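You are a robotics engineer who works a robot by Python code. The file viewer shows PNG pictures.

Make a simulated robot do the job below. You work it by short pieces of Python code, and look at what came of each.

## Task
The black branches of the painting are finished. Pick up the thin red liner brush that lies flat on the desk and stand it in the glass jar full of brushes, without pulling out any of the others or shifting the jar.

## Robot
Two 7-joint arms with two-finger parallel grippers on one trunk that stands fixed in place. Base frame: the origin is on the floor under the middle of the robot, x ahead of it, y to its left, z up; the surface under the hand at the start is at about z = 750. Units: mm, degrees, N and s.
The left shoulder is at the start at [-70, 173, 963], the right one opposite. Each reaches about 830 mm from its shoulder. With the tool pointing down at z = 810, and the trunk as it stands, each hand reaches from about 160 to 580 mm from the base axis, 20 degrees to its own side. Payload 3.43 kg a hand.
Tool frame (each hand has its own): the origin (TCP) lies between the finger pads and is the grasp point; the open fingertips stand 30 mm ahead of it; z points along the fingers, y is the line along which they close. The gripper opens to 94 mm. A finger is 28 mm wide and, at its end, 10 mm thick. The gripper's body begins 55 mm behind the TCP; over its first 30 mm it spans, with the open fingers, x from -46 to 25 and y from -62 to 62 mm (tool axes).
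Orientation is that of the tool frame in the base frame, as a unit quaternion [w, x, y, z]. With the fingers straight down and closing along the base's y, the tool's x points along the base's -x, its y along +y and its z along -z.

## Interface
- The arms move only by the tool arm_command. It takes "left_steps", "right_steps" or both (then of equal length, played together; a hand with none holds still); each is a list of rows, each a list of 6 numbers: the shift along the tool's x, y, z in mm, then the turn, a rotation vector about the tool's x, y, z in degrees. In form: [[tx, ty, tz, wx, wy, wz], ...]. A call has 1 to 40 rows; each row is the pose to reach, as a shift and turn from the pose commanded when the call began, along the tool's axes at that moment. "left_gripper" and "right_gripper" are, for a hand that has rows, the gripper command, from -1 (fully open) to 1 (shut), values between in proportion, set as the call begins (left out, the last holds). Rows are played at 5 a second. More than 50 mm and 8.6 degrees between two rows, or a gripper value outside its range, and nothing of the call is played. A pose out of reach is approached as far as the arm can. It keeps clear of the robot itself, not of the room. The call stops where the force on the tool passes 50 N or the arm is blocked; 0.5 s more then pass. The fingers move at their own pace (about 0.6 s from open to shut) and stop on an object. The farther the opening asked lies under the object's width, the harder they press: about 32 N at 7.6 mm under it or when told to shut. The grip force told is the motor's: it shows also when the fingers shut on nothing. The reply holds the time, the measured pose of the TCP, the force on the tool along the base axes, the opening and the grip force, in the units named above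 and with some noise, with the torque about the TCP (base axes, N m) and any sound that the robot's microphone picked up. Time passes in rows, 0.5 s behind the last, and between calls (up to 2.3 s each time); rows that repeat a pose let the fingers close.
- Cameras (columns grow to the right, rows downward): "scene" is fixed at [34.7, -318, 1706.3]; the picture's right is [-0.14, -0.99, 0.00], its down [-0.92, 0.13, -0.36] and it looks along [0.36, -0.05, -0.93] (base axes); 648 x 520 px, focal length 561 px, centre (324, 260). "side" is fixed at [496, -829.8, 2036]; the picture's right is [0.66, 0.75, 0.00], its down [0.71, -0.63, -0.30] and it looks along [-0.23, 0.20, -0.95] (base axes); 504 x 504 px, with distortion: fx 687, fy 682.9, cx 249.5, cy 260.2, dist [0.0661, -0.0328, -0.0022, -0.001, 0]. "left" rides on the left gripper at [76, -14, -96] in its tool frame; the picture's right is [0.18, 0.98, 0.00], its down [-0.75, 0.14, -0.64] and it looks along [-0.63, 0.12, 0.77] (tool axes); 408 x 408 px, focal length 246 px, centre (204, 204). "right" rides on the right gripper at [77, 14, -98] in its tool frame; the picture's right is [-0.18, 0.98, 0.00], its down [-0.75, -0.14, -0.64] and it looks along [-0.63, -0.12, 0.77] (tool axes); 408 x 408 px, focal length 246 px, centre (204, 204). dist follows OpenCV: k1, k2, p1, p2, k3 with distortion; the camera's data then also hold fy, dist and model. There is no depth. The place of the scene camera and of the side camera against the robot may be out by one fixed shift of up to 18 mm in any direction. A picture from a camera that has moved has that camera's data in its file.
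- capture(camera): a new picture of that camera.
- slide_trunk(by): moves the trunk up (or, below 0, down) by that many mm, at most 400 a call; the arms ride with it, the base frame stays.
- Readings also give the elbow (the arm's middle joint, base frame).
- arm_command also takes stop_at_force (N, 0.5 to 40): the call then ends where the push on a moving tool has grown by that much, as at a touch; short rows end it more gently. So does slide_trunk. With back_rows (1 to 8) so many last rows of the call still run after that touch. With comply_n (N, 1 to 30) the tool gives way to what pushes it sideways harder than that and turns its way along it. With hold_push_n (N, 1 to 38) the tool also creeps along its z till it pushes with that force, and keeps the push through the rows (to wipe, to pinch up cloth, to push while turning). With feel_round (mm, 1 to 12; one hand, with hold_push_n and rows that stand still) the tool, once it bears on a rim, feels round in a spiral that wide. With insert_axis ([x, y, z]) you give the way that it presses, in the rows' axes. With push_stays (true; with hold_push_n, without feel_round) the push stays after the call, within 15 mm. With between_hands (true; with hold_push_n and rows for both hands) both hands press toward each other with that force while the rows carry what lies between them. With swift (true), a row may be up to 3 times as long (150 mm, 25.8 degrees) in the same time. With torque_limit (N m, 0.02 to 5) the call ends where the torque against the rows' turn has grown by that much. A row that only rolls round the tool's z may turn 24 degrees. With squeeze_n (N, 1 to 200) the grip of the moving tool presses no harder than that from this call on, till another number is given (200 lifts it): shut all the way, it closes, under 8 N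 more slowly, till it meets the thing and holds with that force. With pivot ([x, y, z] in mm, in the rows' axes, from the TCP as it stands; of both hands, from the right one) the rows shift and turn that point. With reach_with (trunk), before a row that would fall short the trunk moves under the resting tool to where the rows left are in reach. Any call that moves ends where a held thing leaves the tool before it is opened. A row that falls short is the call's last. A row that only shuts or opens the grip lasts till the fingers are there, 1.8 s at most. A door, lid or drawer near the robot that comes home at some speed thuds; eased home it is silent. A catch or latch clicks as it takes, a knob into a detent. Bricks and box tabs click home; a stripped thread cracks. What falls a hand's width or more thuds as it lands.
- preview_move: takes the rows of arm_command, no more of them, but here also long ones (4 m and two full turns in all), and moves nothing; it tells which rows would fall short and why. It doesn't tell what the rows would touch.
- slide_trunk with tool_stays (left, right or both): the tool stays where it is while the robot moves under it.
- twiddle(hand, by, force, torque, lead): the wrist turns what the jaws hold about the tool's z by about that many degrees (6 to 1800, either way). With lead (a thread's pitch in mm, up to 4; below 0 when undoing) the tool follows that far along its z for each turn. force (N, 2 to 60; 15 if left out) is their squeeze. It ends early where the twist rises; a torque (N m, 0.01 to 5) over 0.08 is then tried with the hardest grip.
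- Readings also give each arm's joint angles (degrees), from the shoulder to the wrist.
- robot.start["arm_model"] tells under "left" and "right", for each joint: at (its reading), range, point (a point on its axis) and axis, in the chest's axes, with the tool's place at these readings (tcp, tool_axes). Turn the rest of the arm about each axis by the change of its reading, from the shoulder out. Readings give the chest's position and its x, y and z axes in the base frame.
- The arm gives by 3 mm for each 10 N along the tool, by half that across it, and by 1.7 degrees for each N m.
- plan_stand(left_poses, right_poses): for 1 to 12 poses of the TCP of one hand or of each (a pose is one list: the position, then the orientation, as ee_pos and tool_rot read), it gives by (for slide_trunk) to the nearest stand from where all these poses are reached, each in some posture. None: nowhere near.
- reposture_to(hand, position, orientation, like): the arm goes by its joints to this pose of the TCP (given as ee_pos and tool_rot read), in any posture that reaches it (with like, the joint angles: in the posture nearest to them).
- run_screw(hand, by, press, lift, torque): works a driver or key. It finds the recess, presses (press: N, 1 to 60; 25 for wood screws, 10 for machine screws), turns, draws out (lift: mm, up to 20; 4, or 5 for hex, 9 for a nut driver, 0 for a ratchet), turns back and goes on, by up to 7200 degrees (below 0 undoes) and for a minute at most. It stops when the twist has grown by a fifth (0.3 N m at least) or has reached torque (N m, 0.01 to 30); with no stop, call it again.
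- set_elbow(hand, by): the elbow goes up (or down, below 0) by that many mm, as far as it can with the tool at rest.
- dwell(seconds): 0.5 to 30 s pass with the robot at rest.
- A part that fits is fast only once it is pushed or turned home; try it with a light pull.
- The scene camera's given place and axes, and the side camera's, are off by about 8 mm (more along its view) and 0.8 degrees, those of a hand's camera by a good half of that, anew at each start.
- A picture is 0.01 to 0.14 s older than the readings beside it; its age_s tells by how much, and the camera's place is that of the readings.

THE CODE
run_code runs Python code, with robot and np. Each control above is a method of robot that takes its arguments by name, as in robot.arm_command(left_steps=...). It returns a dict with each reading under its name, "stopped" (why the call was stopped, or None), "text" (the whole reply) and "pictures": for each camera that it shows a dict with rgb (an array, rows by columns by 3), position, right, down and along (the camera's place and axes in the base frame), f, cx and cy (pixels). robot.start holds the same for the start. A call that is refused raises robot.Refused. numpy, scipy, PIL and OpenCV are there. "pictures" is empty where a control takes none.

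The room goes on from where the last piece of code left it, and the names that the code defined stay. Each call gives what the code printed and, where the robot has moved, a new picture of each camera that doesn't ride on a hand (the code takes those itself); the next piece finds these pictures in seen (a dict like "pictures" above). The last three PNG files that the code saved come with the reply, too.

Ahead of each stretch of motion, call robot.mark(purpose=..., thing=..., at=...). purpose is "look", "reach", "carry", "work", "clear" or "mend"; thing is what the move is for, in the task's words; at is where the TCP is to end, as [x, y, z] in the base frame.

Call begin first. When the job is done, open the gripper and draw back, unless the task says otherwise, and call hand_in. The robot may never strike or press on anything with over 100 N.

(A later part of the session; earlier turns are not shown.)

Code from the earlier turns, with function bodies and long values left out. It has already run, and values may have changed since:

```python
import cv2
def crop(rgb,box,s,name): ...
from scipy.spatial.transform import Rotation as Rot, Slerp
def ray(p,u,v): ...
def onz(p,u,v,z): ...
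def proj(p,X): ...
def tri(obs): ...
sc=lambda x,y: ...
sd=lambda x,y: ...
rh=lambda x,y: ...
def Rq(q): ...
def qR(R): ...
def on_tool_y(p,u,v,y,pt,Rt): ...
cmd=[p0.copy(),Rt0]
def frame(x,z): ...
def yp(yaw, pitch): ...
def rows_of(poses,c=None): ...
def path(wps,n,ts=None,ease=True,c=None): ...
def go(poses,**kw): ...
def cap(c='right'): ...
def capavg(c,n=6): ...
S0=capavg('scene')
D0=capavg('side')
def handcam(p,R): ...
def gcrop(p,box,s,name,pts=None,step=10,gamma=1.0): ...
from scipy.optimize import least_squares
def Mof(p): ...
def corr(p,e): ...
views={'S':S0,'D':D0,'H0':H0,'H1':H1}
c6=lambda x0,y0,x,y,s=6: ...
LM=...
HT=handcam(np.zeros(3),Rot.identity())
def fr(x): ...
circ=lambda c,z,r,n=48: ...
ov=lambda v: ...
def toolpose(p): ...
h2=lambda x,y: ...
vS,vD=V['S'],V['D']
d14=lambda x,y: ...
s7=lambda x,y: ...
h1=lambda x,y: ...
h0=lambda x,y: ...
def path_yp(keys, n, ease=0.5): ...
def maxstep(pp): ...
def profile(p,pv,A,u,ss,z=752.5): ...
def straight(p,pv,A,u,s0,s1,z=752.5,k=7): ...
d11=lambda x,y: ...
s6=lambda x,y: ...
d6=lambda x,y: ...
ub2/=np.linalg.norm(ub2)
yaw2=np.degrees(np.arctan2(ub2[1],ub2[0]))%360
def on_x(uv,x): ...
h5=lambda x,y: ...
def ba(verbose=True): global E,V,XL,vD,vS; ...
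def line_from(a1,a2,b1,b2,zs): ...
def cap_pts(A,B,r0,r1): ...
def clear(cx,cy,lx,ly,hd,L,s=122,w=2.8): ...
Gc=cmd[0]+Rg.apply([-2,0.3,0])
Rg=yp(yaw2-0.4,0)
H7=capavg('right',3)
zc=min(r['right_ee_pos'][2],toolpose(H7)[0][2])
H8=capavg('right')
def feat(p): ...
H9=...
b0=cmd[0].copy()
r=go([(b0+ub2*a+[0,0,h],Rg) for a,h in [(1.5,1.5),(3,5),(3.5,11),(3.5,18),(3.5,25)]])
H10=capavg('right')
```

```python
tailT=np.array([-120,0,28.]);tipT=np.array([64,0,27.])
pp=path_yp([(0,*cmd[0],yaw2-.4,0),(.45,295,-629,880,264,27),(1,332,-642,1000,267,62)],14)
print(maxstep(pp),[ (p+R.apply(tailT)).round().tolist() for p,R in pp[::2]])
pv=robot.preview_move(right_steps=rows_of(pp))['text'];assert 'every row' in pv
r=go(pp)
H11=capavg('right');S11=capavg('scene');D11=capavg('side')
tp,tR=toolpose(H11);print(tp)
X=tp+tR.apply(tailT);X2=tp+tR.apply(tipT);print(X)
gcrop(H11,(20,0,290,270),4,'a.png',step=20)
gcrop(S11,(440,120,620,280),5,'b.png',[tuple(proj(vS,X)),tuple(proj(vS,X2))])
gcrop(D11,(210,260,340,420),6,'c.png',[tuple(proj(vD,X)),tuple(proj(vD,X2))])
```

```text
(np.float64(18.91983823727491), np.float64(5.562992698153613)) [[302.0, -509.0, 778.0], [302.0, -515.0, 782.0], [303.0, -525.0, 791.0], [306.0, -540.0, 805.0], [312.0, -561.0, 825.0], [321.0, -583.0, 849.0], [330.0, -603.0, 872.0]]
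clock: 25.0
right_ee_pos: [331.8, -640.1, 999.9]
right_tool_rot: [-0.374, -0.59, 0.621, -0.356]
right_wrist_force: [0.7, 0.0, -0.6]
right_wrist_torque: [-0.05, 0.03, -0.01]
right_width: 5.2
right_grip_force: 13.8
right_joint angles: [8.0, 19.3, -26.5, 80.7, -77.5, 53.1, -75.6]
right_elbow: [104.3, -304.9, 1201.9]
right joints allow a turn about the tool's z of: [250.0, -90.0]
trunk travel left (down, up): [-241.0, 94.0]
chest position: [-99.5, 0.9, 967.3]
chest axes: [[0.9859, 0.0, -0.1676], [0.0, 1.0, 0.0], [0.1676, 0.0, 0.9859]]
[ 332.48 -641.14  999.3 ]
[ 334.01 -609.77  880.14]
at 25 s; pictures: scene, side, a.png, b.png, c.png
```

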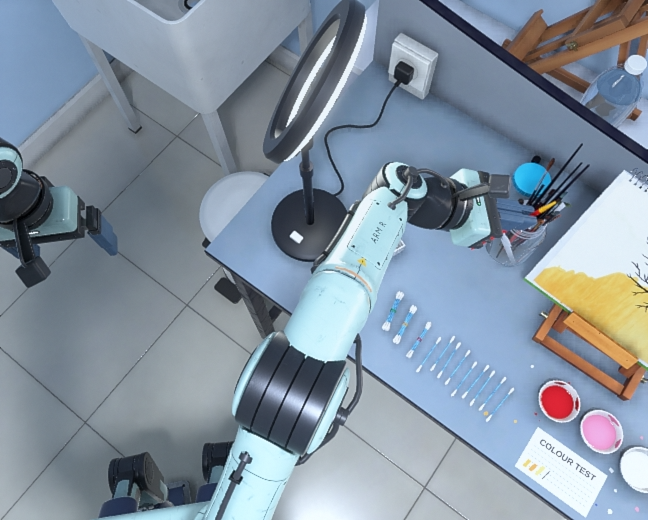

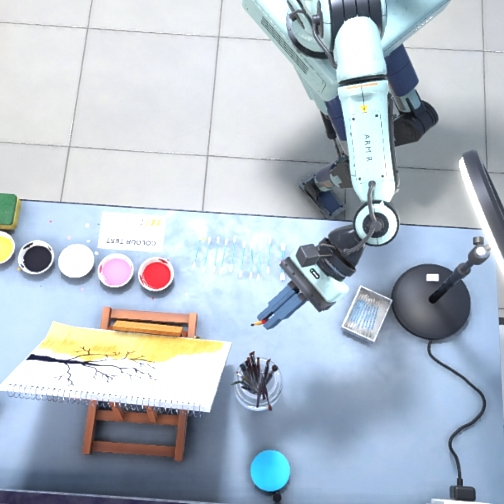

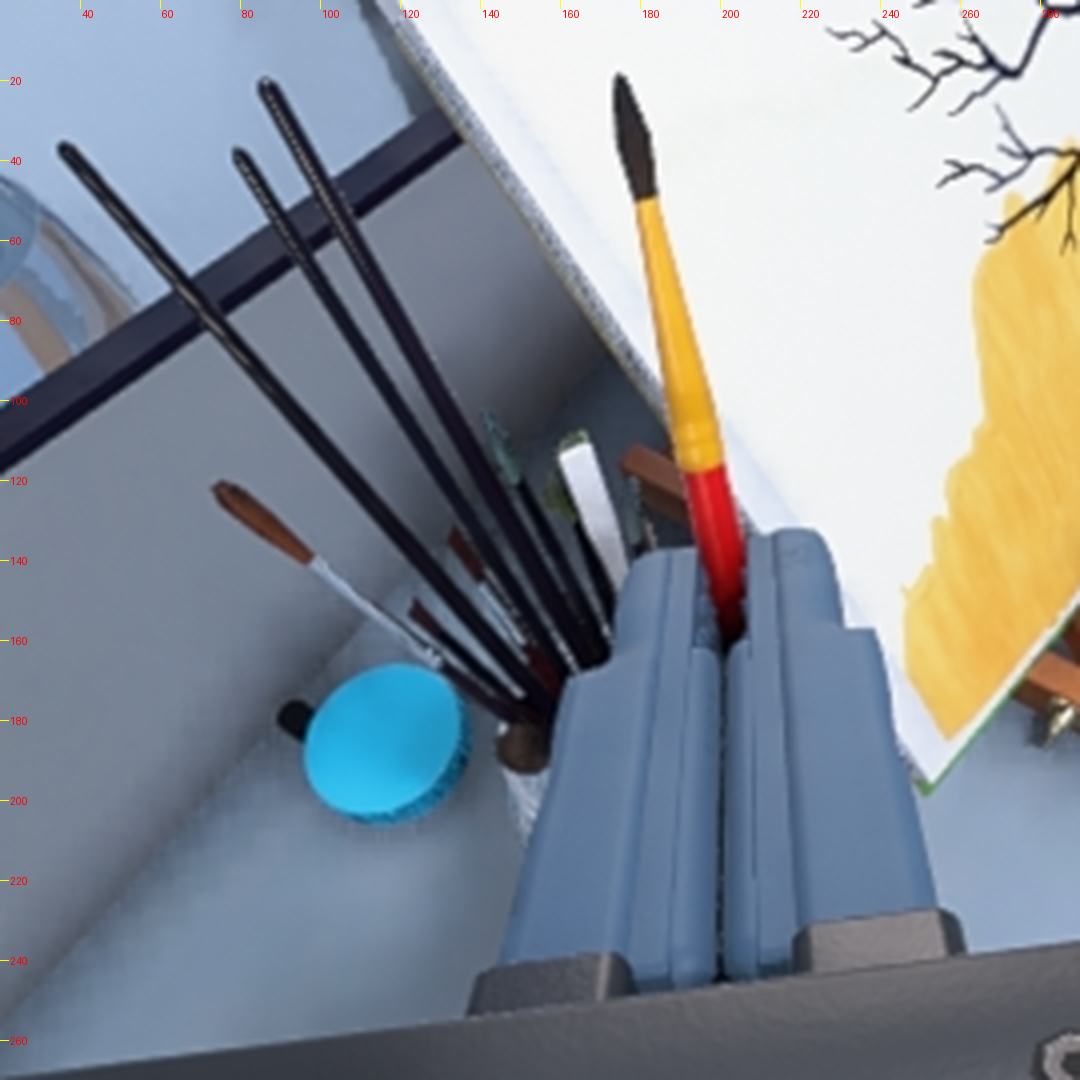

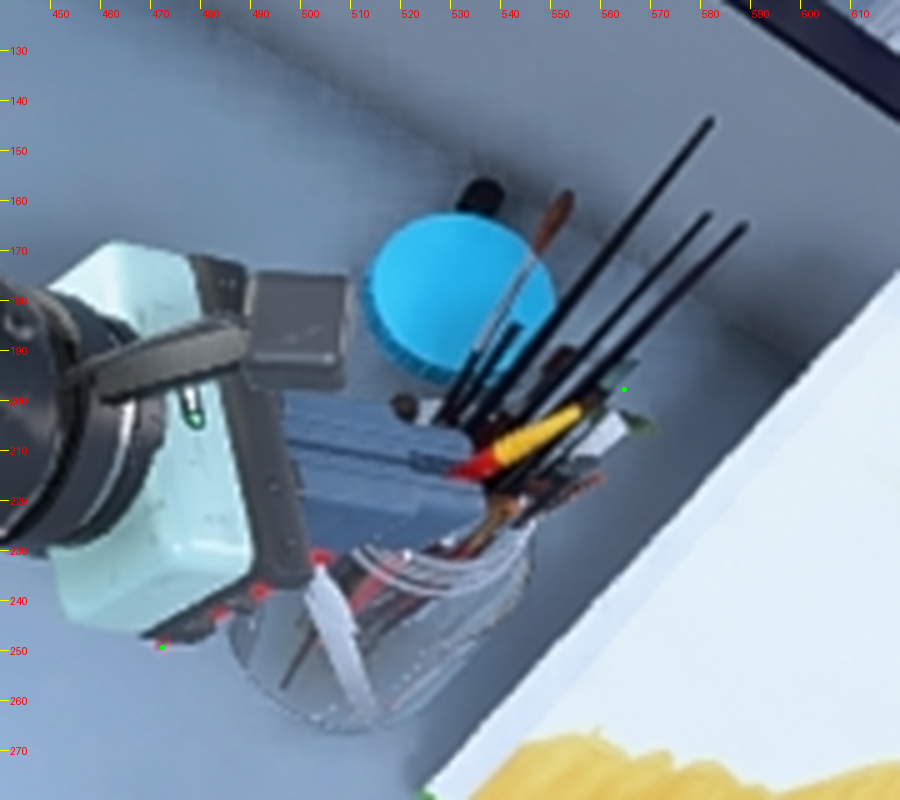

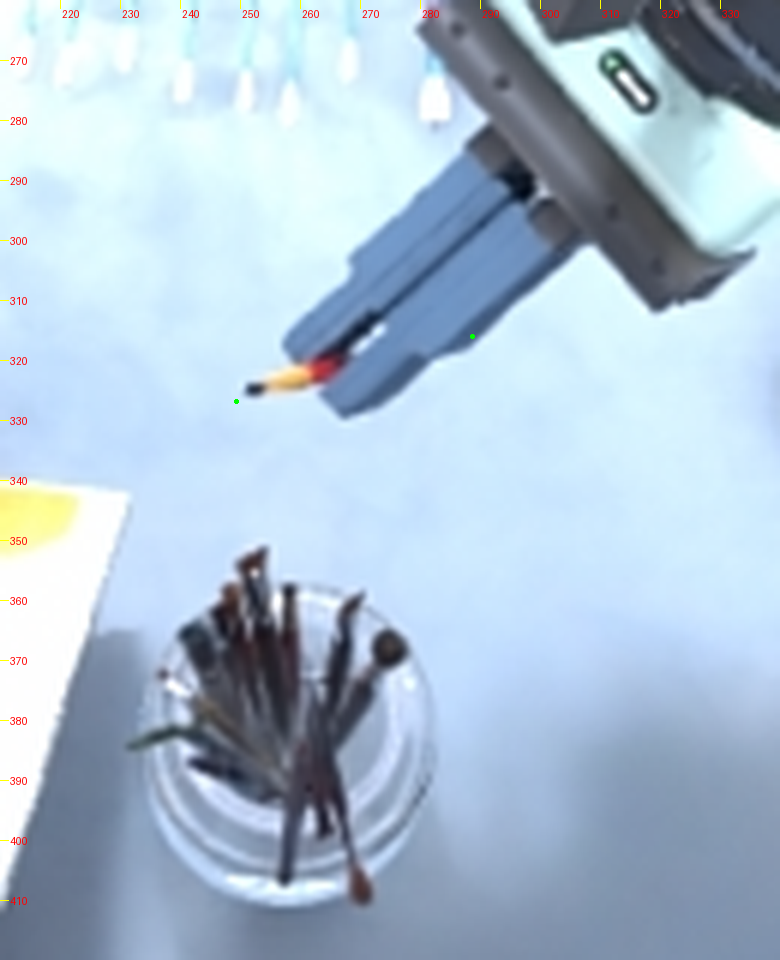

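```python
views['H11']=H11;h11=lambda x,y:(20+x/4,y/4)
for n,a in [('tall',(64,148)),('lbf',(312,562)),('round',(523,748)),('pad',(928,793)),('sbr',(416,605))]: LM[n]['H11']=h11(*a)
LM['tall2']={'S':s7(748,196)[1:],'H11':h11(240,154)};LM['tall3']={'S':s7(798,212)[1:],'H11':h11(265,84)}
LM['hf']={'H11':h11(706,471),'S':(440+496/5,120+458/5),'D':(210+308/6,260+375/6)}
LM['he']={'H11':h11(647,199),'S':(440+580/5,120+409/5),'D':(210+264/6,260+387/6)}
ba()
RIM=least_squares(fr,[390,-730,865,32]).x;print('rim',RIM)
hT=corr(HT,E['H'])
for n in ['hf','he']: 
    o,d=ray(hT,*LM[n]['H11']);print(n,tR.inv().apply(XL[n]-tp),cmd[1].inv().apply(XL[n]-cmd[0]),o+d*(27.3-o[2])/d[2])
rfb=tri([d14(645,392),h0(195,655)])[0];print(rfb)
TL=line_from((V['H11'],*h11(64,148)),(V['H11'],*h11(505,657)),s7(750,63),s7(420,480),[876,910,950,1016]);print(TL)
OB=np.vstack([cap_pts(np.array([385,-710,756.]),rfb,1.8,3.8),cap_pts(rfb,XL['round'],3.5,3),cap_pts(XL['round']-[0,.8,7],XL['round']+[0,0,1],5,5),
 cap_pts(XL['lbt'],XL['lbf'],2.5,2.3),cap_pts(TL[0],XL['tall'],4,2),cap_pts(np.array([376,-699,876.]),XL['fbr'],3.5,4.5)])
best=[]
for cx in np.arange(393,403,.5):
  for cy in np.arange(-715,-703,.5):
    c,_,_=clear(cx,cy,.03,-.12,272,64,s=120);best.append((min(c['brush'],c['neck']),cx,cy,c))
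print(max(best,key=lambda x:x[0]))
```

```text
{'S': array([ 13.71,  -3.65, -13.06,  -0.27,  -0.41,  -0.01]), 'D': array([-7.01, -6.5 , -0.21, -0.27, -0.2 , -0.4 ]), 'H': array([-0.68,  3.88, 10.83, -0.04, -0.31,  0.14])} 23.253722765125396
[[-0.35  0.15  0.01  0.01 -0.07 -0.06]
 [-0.26 -0.03 -0.58  0.01 -0.05  0.06]
 [ 0.01 -0.37 -0.13  0.04  0.   -0.  ]
 [-0.39  0.11  0.52 -0.01 -0.03 -0.  ]
 [ 0.07  0.53  0.21 -0.13  0.02  0.03]
 [ 0.18  0.71 -0.26 -0.01  0.03 -0.02]]
tail [ 299.72 -590.08  750.91] {'S': [0.0, -0.0], 'D': [0.1, -0.1], 'H0': [-0.3, 0.3], 'H1': [0.0, -0.2]}
red [ 228.16 -521.29  754.34] {'S': [0.0, 0.1], 'D': [0.0, -0.1], 'H1': [-0.2, 0.2]}
yel [ 257.86 -501.96  755.89] {'S': [0.1, 0.0], 'D': [0.1, 0.2], 'H0': [-0.1, -0.1], 'H1': [0.5, -0.0]}
grn [ 285.2  -485.4   756.39] {'S': [0.0, 0.1], 'D': [0.1, 0.1], 'H0': [-0.1, -0.5], 'H1': [-0.1, 0.5]}
pad [ 293.47 -707.58  813.78] {'S': [-0.1, -0.0], 'D': [0.3, 0.3], 'H1': [-0.0, -0.1], 'H11': [1.1, -0.8]}
sw [ 443.62 -332.96  774.69] {'S': [0.0, -0.1], 'D': [0.0, -0.0], 'H1': [0.1, -0.2]}
b1 [ 391.47 -439.04  769.73] {'S': [-0.0, 0.2], 'D': [-0.0, -0.0], 'H0': [0.1, 0.6]}
b2 [ 345.79 -484.57  770.05] {'S': [-0.2, -0.1], 'D': [-0.3, -0.0], 'H0': [-0.0, 0.1]}
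b3 [ 408.91 -546.72  768.89] {'S': [0.1, 0.1], 'D': [0.2, 0.0], 'H0': [-0.3, 0.2], 'H1': [0.3, -0.3]}
b4 [ 453.56 -500.86  770.04] {'S': [-0.2, -0.1], 'D': [-0.1, -0.0], 'H0': [-0.2, -0.1]}
round [ 388.68 -692.84  918.36] {'S': [0.3, 0.4], 'D': [-0.3, -0.0], 'H0': [0.3, 0.2], 'H1': [0.0, 0.5], 'H5': [-0.1, 0.1], 'H11': [-0.1, 0.5]}
fer [ 186.16 -679.18  752.63] {'S': [-0.6, -0.8], 'D': [0.1, -0.2], 'H2': [0.1, -0.1], 'H3': [-0.3, -0.7]}
tip [ 154.38 -705.36  749.55] {'S': [0.3, 0.4], 'D': [-0.4, 0.0], 'H2': [-0.1, -0.1], 'H3': [0.1, 0.6], 'H5': [-0.0, 0.4]}
tall [ 423.08 -761.26 1017.3 ] {'S': [0.0, 0.2], 'D': [0.2, 0.1], 'H11': [-0.0, -0.1]}
padtop [ 381.58 -818.43 1000.21] {'S': [-0.1, -0.0], 'D': [-0.1, -0.0]}
q1 [ 222.33 -554.77  754.27] {'S': [0.0, -0.0], 'D': [0.1, 0.0], 'H1': [0.0, -0.1]}
lbf [ 427.43 -739.73  939.23] {'D': [0.4, 0.1], 'S': [-0.1, 0.1], 'H1': [0.0, -0.0], 'H5': [0.3, -0.3], 'H11': [-0.1, -0.7]}
sbr [ 414.45 -738.62  916.06] {'D': [-0.0, -0.2], 'S': [0.1, -0.2], 'H1': [-0.6, -0.3], 'H5': [0.1, 0.1], 'H11': [-0.3, 0.9]}
fbr [ 372.71 -692.18  920.63] {'D': [-0.1, -0.0], 'S': [-0.1, 0.1], 'H1': [-0.2, -0.1], 'H5': [-0.3, 0.4]}
lbt [ 356.83 -691.7   756.99] {'S': [0.1, -0.1], 'H1': [0.1, 0.1], 'H0': [0.1, -0.4]}
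tall2 [ 394.61 -753.31 1013.88] {'S': [0.0, 0.1], 'H11': [-0.1, 0.0]}
tall3 [ 387.21 -759.19 1018.95] {'S': [-0.0, -0.1], 'H11': [0.2, -0.0]}
hf [ 330.77 -673.38 1010.5 ] {'H11': [0.1, 0.3], 'S': [0.1, -0.6], 'D': [-0.3, -0.1]}
he [ 330.17 -687.32 1035.65] {'H11': [-0.1, -0.0], 'S': [-0.0, 0.1], 'D': [0.0, 0.0]}
[[2.5, -0.9], [2.5, 0.3], [-1.2, -0.5], [-0.3, 0.1], [2.3, -1.1], [-0.9, -0.6]]
rim [ 378.41 -718.33  877.02   28.83]
hf [25.    0.09 23.29] [24.01 -0.41 22.8 ] [24.38 -0.43 27.3 ]
he [53.76  0.   23.85] [52.77 -0.54 23.3 ] [53.84 -0.4  27.3 ]
[ 387.82 -697.88  879.64]
[array([ 395.07, -727.2 ,  876.  ]), array([ 401.67, -735.15,  910.  ]), array([ 409.44, -744.51,  950.  ]), array([ 422.25, -759.94, 1016.  ])]
(np.float64(4.522448020404418), np.float64(397.0), np.float64(-711.0), {'fing': np.float64(4.391785812908537), 'rimf': np.float64(47.067114274366936), 'brush': np.float64(4.710277367320039), 'neck': np.float64(4.522448020404418), 'wall': np.float64(15.043053968003964), 'reach': np.float64(558.910117574458), 'tailz': np.float64(821.4428646386716)})
at 25 s; pictures: none, as the robot has not moved
```

```python
uI=np.array([.03,-.12,1]);uI/=np.linalg.norm(uI)
zI=np.array([np.cos(np.radians(270)),np.sin(np.radians(270)),0]);zI-=uI*(zI@uI);RI=frame(uI,zI)
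C=np.array([397.3,-713,877.])
def at_tail(z): return C+uI*(z-C[2])/uI[2]-RI.apply(tailT)
from scipy.interpolate import PchipInterpolator
t0=cmd[0]+cmd[1].apply(tailT)
K=np.array([[0,*t0],[.42,385,-662,936],[.72,399.5,-714,939],[1,*(C+uI*18)]]);f=PchipInterpolator(K[:,0],K[:,1:]);sl=Slerp([0,1],Rot.concatenate([cmd[1],RI]))
pp=[]
for t in np.arange(1,17)/16:
    t=.6*t+.4*(3*t*t-2*t**3);a=min(t/.7,1);R=sl(a*(2-a));pp.append((f(t)-R.apply(tailT),R))
print(maxstep(pp),[(p+R.apply(tailT)).round().tolist() for p,R in pp]);print([(p+R.apply([-14,0,30])).round().tolist() for p,R in pp[-6:]],pp[-1][0]+RI.apply([0,0,-205]))
pv=robot.preview_move(right_steps=rows_of(pp))['text'];assert 'every row' in pv
robot.mark(purpose='carry',thing='thin red liner brush',at=[float(v) for v in at_tail(821)])
r=go(pp)
def look():
    global Hn,Sn,Dn,tp,tR
    Hn=capavg('right');Sn=capavg('scene');Dn=capavg('side')
    tp,tR=toolpose(Hn);X=tp+tR.apply(tailT);X2=tp+tR.apply(tipT);print('tcp',tp,'cmd',cmd[0],'tail',X)
    gcrop(Hn,(70,0,340,270),4,'a.png',step=20)
    gcrop(Sn,(480,100,620,270),6,'b.png',[tuple(proj(vS,X)),tuple(proj(vS,X2))],gamma=.75)
    gcrop(Dn,(225,335,305,418),12,'c.png',[tuple(proj(vD,X)),tuple(proj(vD,X2))],step=5)
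look()
```

```text
(np.float64(15.492705030499994), np.float64(2.9062607455146092)) [[340.0, -614.0, 889.0], [348.0, -620.0, 899.0], [356.0, -626.0, 909.0], [365.0, -634.0, 918.0], [373.0, -643.0, 927.0], [380.0, -652.0, 933.0], [385.0, -663.0, 936.0], [390.0, -677.0, 937.0], [395.0, -694.0, 938.0], [398.0, -708.0, 939.0], [399.0, -714.0, 939.0], [399.0, -714.0, 935.0], [399.0, -715.0, 927.0], [399.0, -715.0, 916.0], [398.0, -715.0, 905.0], [398.0, -715.0, 895.0]]
[[403.0, -729.0, 1044.0], [403.0, -729.0, 1040.0], [402.0, -729.0, 1032.0], [402.0, -730.0, 1021.0], [402.0, -730.0, 1010.0], [401.0, -730.0, 1000.0]] [ 402.24 -498.09 1041.69]
clock: 28.9
right_ee_pos: [398.1, -700.7, 1016.7]
right_tool_rot: [0.479, 0.536, -0.52, 0.462]
right_wrist_force: [0.4, 0.6, 0.2]
right_wrist_torque: [0.01, 0.0, 0.0]
right_width: 5.2
right_grip_force: 13.4
right_joint angles: [13.1, 38.1, -31.6, 58.5, -90.2, 51.4, -68.6]
right_elbow: [177.7, -319.2, 1120.5]
right joints allow a turn about the tool's z of: [240.0, -100.0]
trunk travel left (down, up): [-241.0, 94.0]
chest position: [-99.6, 0.9, 967.3]
chest axes: [[0.9859, 0.0, -0.1676], [0.0, 1.0, 0.0], [0.1676, 0.0, 0.9859]]
tcp [ 398.95 -703.85 1016.69] cmd [ 401.51 -701.63 1017.29] tail [ 394.57 -717.58  894.31]
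at 29 s; pictures: scene, side, a.png, b.png, c.png
```

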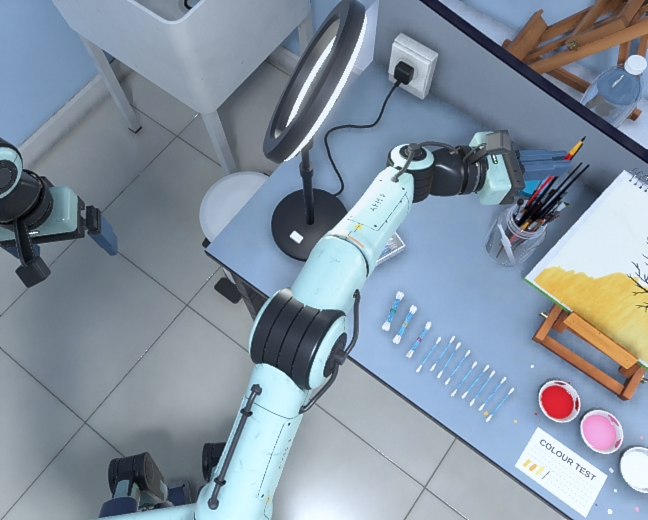

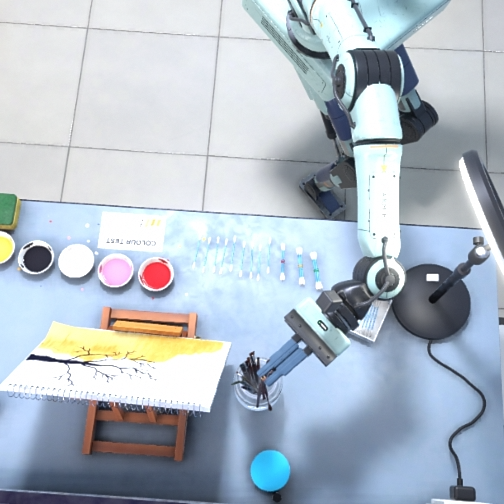

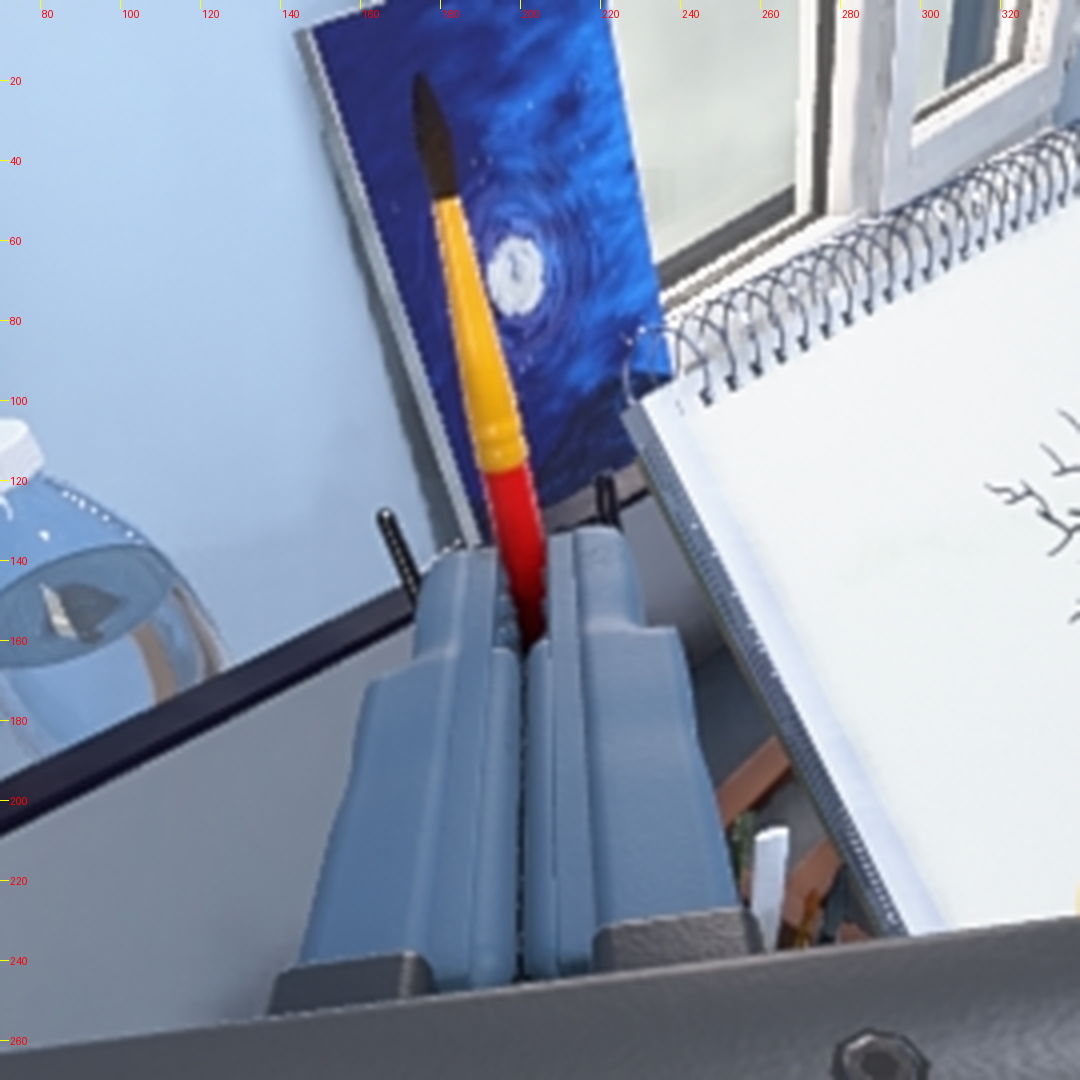

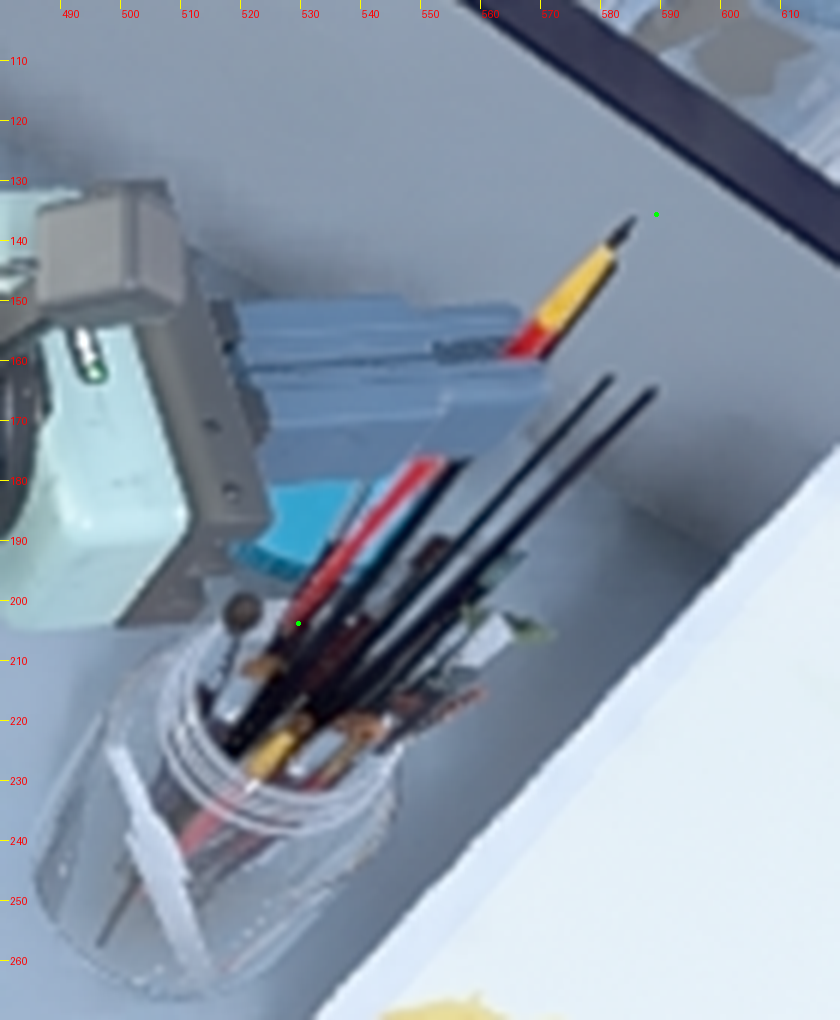

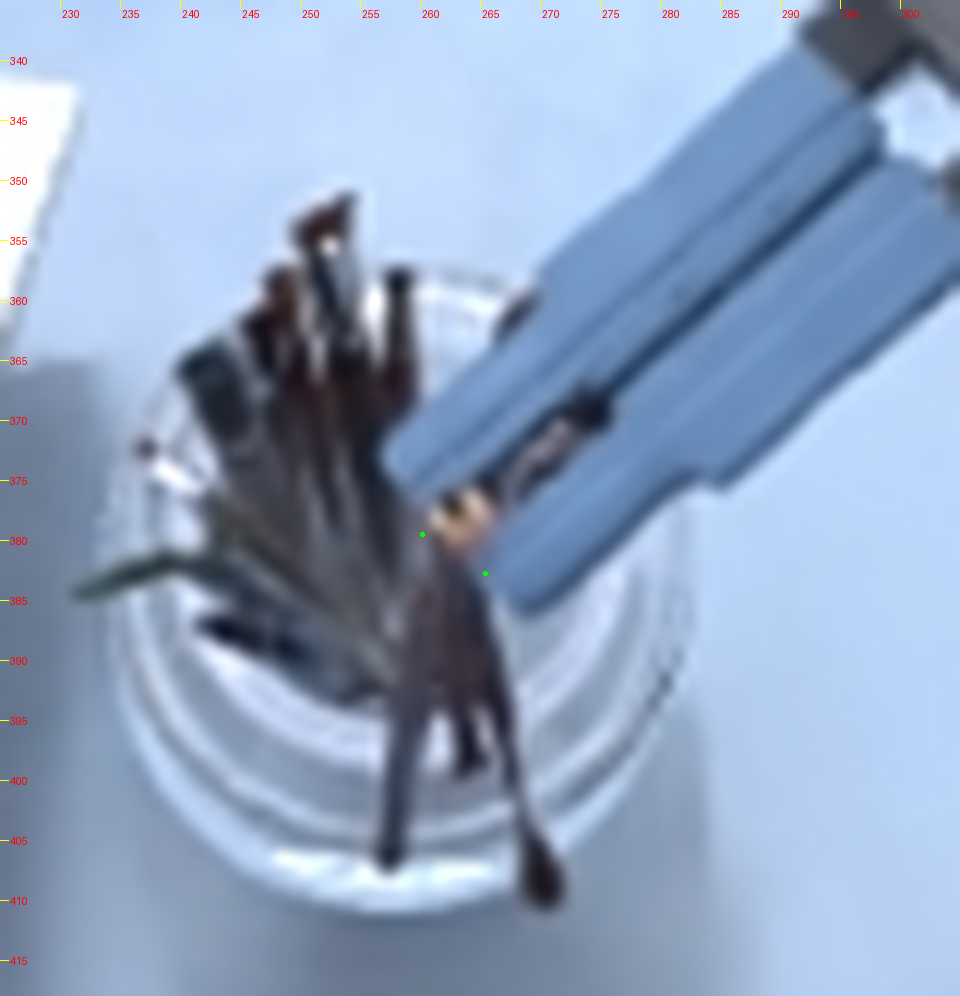

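```python
sn=lambda x,y:(vS,480+x/6,100+y/6);dn=lambda x,y:(vD,225+x/12,335+y/12)
Tt,e=tri([sn(634,218),dn(453,507)]);print('tip',Tt,e)
Rm=Rq(r['right_tool_rot']);pm=np.array(r['right_ee_pos'])
print('axis read',Rm.apply([1,0,0])*100,tR.apply([1,0,0])*100,uI*100)
print('tip from reading',pm+Rm.apply(tipT),'tail from reading',pm+Rm.apply(tailT))
Tl=Tt+Rm.apply(tailT-tipT);print('tail from tip',Tl,proj(vS,Tl))
a=np.asarray(Sn['rgb'],float);b=np.asarray(S0['rgb'],float);b=b*a[220:260,540:600].mean()/b[220:260,540:600].mean()
dd=dict(rgb=np.clip(128+(a-b)*1.5,0,255));gcrop(dd,(510,170,565,220),16,'a.png',[tuple(proj(vS,Tl))],step=5)
gcrop(Sn,(510,170,565,220),16,'b.png',[tuple(proj(vS,Tl))],step=5,gamma=.7)
gcrop(D0,(225,335,305,418),12,'c.png',[(*proj(vD,Tl+uI*k),(255,0,0)) for k in (0,-18,-45,-75)]+[(*proj(vD,np.array([397.5,-711,877])+uI*k),(0,255,0)) for k in (18,0,-27,-57,-122)],step=5)
```

```text
tip [ 401.1  -733.33 1076.61] [0.1, 0.1]
axis read [  3.29 -11.48  99.28] [  3.55 -11.73  99.25] [  2.98 -11.91  99.24]
tip from reading [ 400.13 -734.87 1077.14] tail from reading [ 394.07 -714.74  894.35]
tail from tip [ 395.04 -713.2   893.81] [526.99 204.11]
at 29 s; pictures: a.png, b.png, c.png
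```

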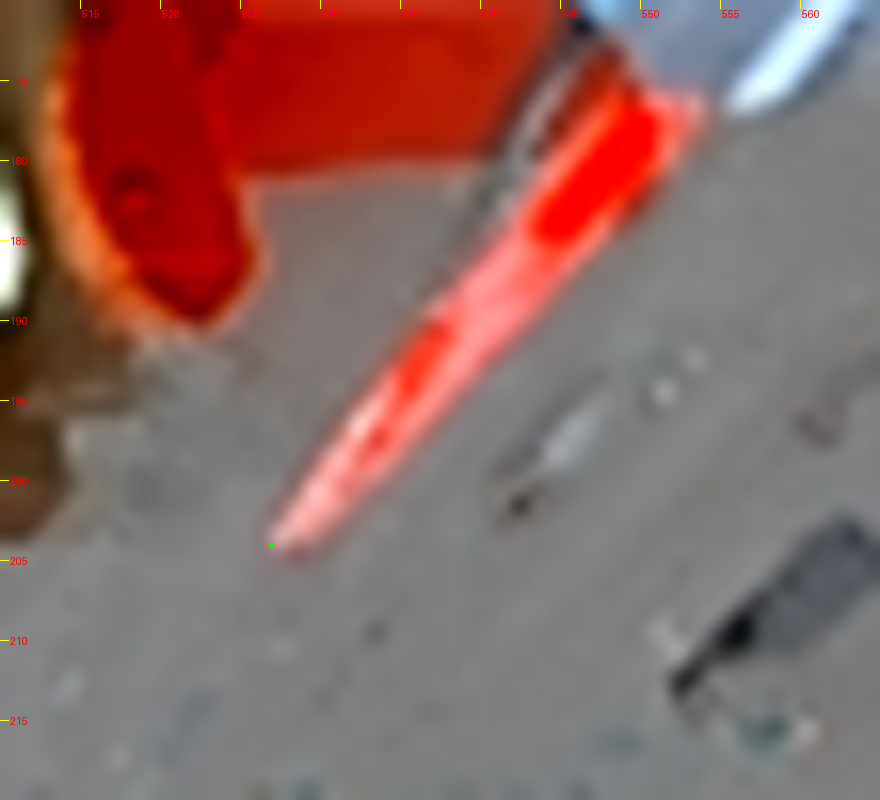

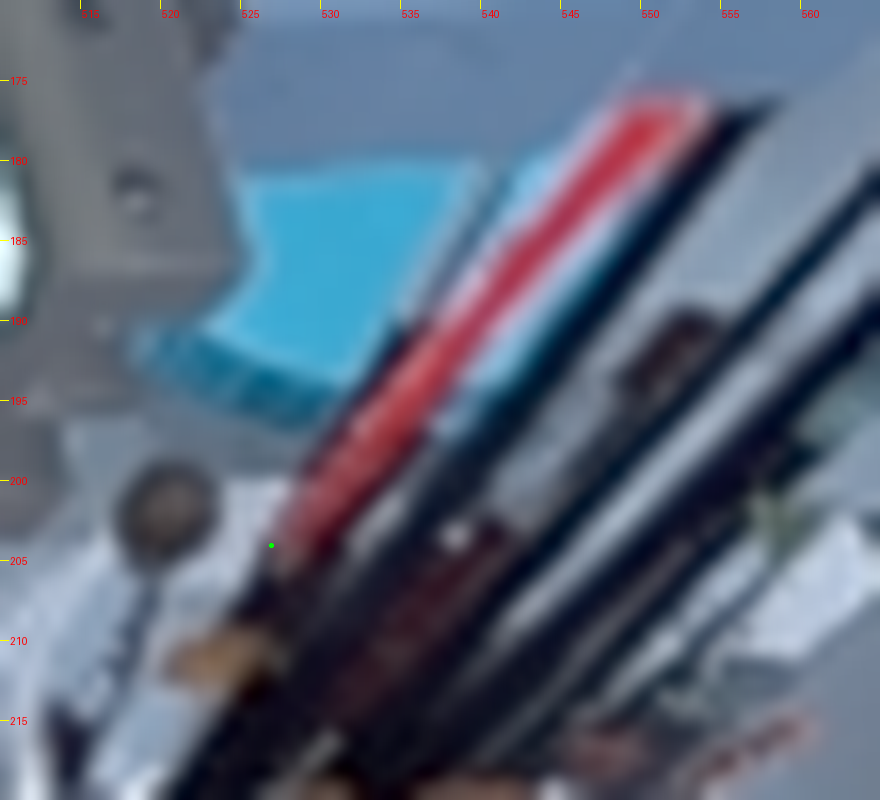

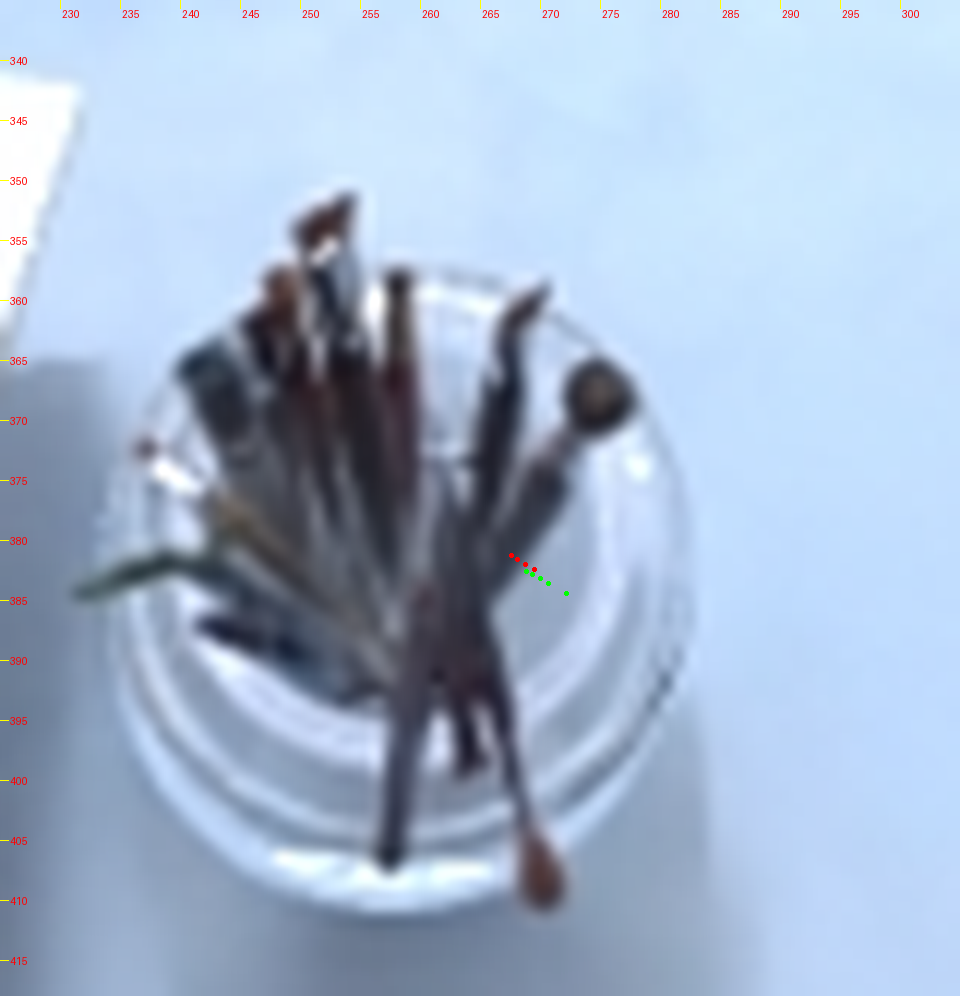

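```python
off=np.array([3.0,1.0,0])
zs=[892,888,884,880,876,872,867,862,857,852,847,842,837,833,829,826,823.5,822]
pp=[(at_tail(z)+off*min(1,(i+1)/2),RI) for i,z in enumerate(zs)]
r=go(pp,stop_at_force=2.5)
look()
```

```text
clock: 33.0
right_ee_pos: [401.6, -692.8, 945.3]
right_tool_rot: [0.478, 0.536, -0.521, 0.462]
right_wrist_force: [-0.4, 0.3, 0.2]
right_wrist_torque: [-0.01, -0.02, 0.0]
right_width: 5.2
right_grip_force: 13.5
right_joint angles: [13.0, 44.1, -33.3, 62.2, -93.5, 51.9, -57.4]
right_elbow: [192.4, -316.2, 1092.4]
right joints allow a turn about the tool's z of: [230.0, -110.0]
trunk travel left (down, up): [-241.0, 94.0]
chest position: [-99.5, 0.9, 967.3]
chest axes: [[0.9859, 0.0, -0.1676], [0.0, 1.0, 0.0], [0.1676, 0.0, 0.9859]]
tcp [ 401.89 -693.91  944.3 ] cmd [ 402.32 -691.89  944.43] tail [ 397.87 -707.75  821.92]
at 33 s; pictures: scene, side, a.png, b.png, c.png
```

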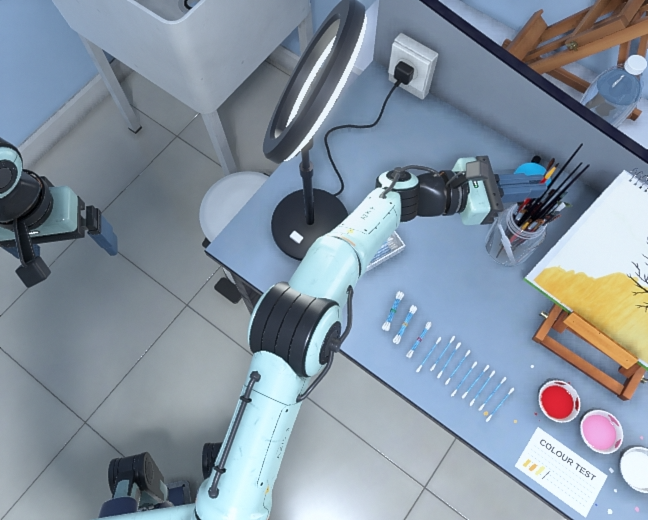

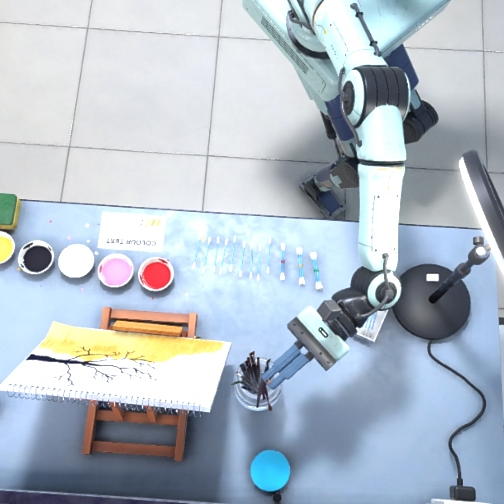

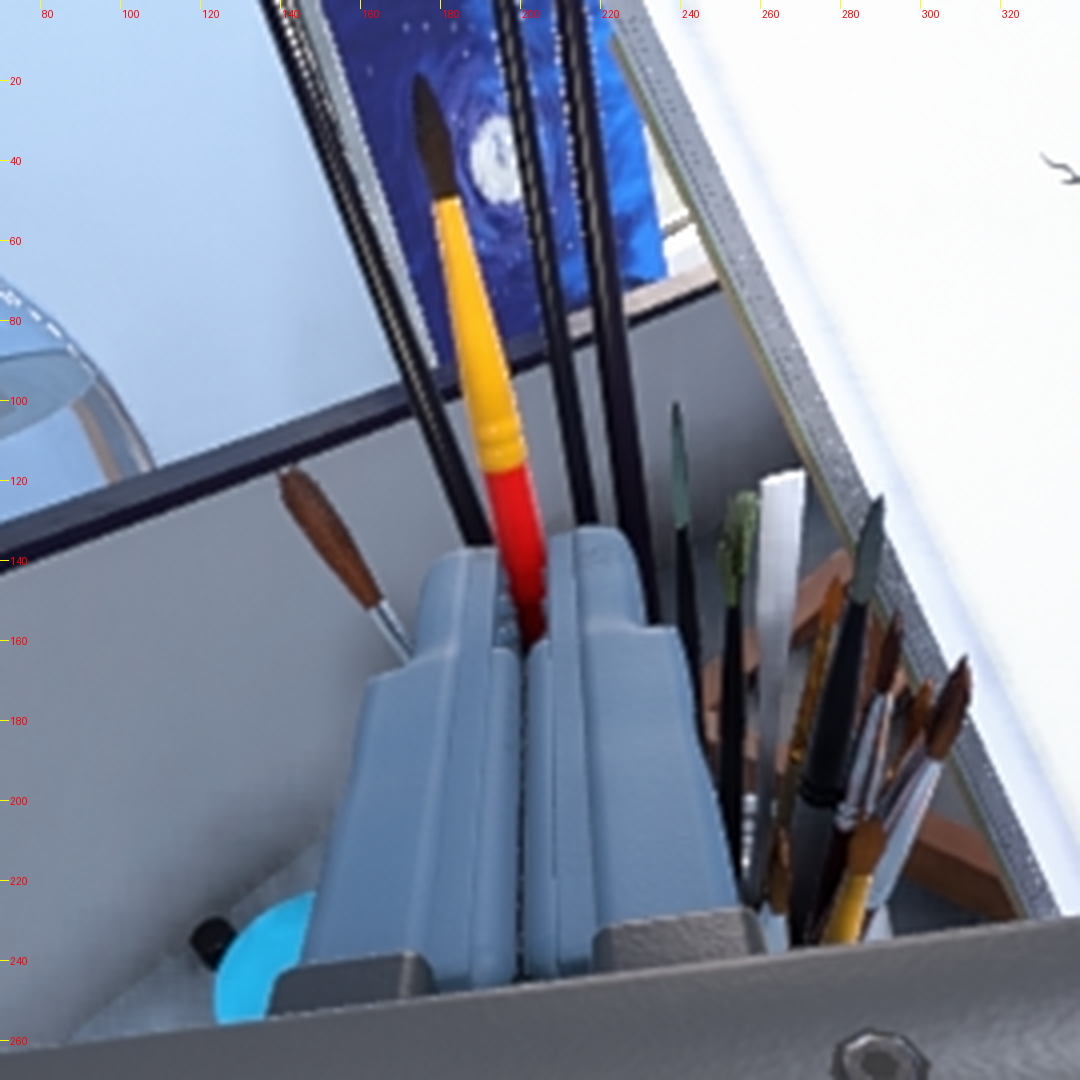

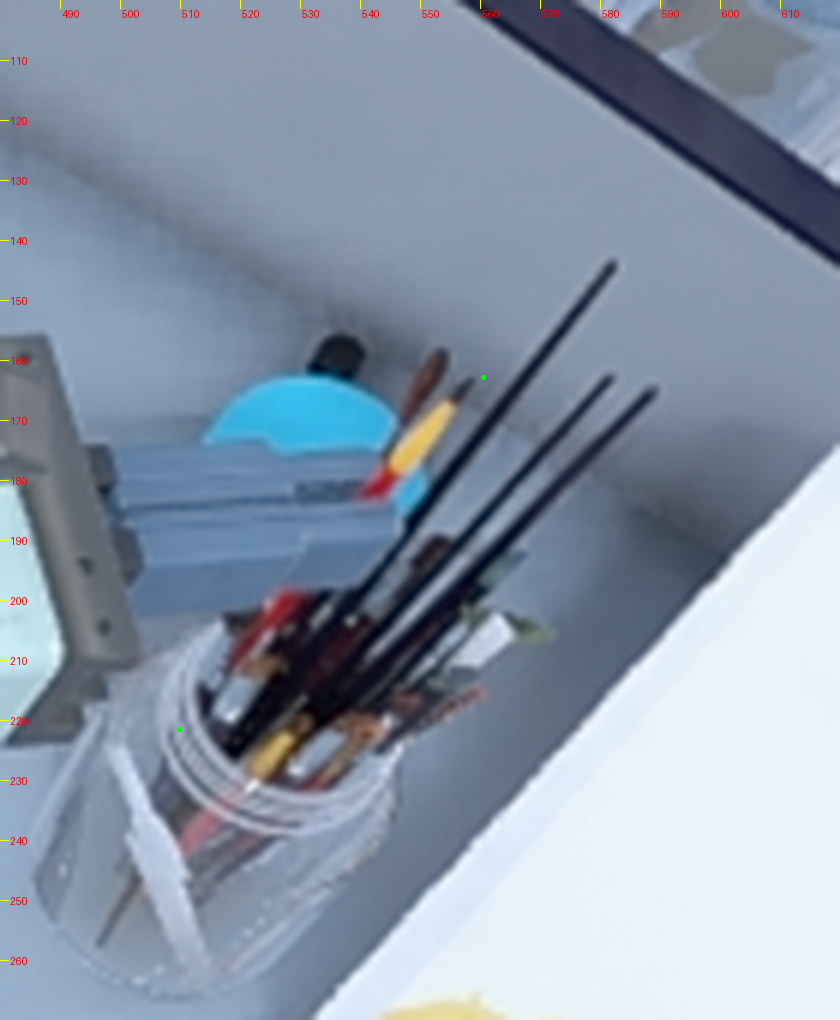

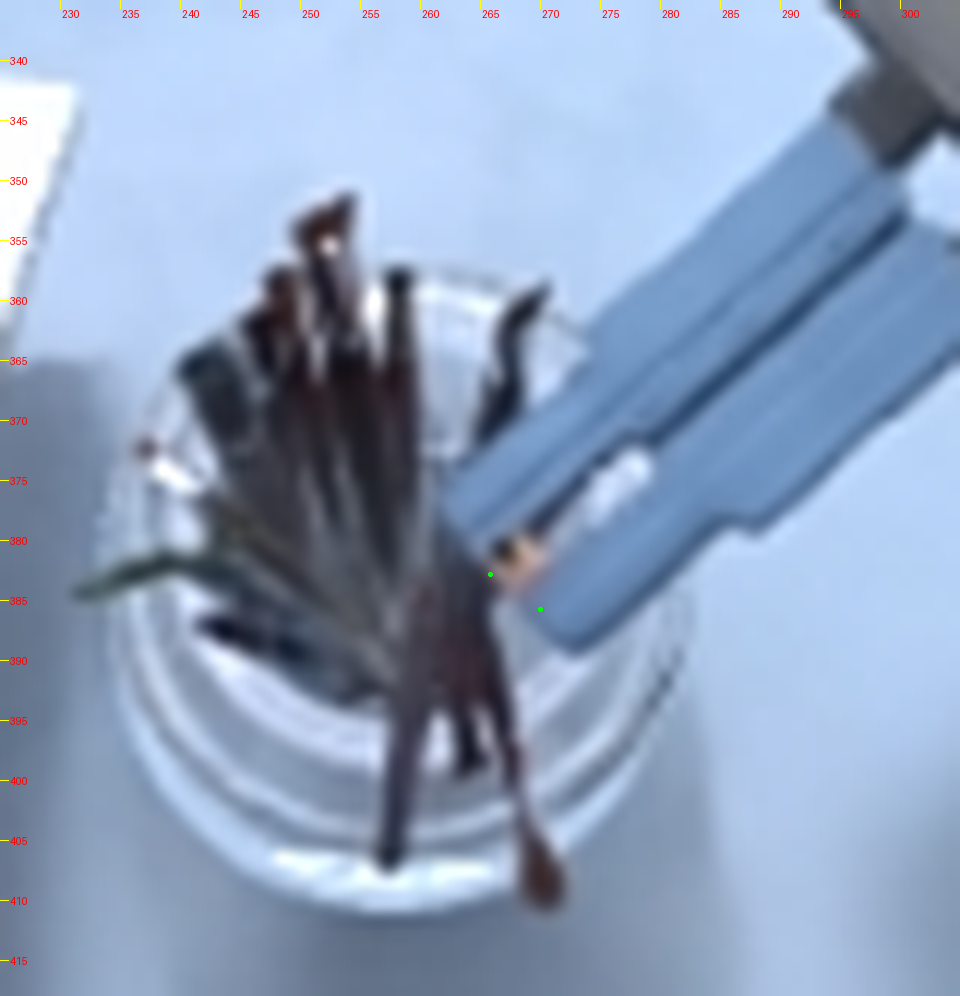

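```python
Tt,e=tri([sn(471,380),dn(504,552)]);Rm=Rq(r['right_tool_rot']);Tl=Tt+Rm.apply(tailT-tipT)
Xr=Tl+(Tt-Tl)*(877-Tl[2])/(Tt[2]-Tl[2]);print(Tt,e,Tl,Xr,np.linalg.norm(Xr[:2]-RIM[:2]))
assert np.linalg.norm(Xr[:2]-RIM[:2])<25.5
robot.mark(purpose='clear',thing='thin red liner brush',at=[345,-625,1010])
r=go([(cmd[0].copy(),RI)],right_gripper=0.66)
look()
```

```text
[ 403.24 -724.88 1005.42] [0.3, 0.3] [ 397.56 -704.39  822.65] [ 399.25 -710.48  877.  ] 22.261508338127186
clock: 33.6
right_ee_pos: [400.6, -692.3, 945.4]
right_tool_rot: [0.478, 0.536, -0.521, 0.462]
right_wrist_force: [0.8, -0.3, 0.0]
right_mean force: [-0.39, 0.18, -0.19]
right_wrist_torque: [0.01, -0.01, -0.01]
right_width: 16.0
right_grip_force: 0.0
right_joint angles: [13.0, 44.2, -33.3, 62.3, -93.5, 51.9, -57.3]
right_elbow: [192.4, -316.2, 1092.4]
right joints allow a turn about the tool's z of: [230.0, -110.0]
trunk travel left (down, up): [-241.0, 94.0]
chest position: [-99.5, 0.9, 967.3]
chest axes: [[0.9859, 0.0, -0.1676], [0.0, 1.0, 0.0], [0.1676, 0.0, 0.9859]]
tcp [ 401.16 -693.77  944.44] cmd [ 402.32 -691.89  944.43] tail [ 396.94 -707.41  822.04]
at 34 s; pictures: scene, side, a.png, b.png, c.png
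```

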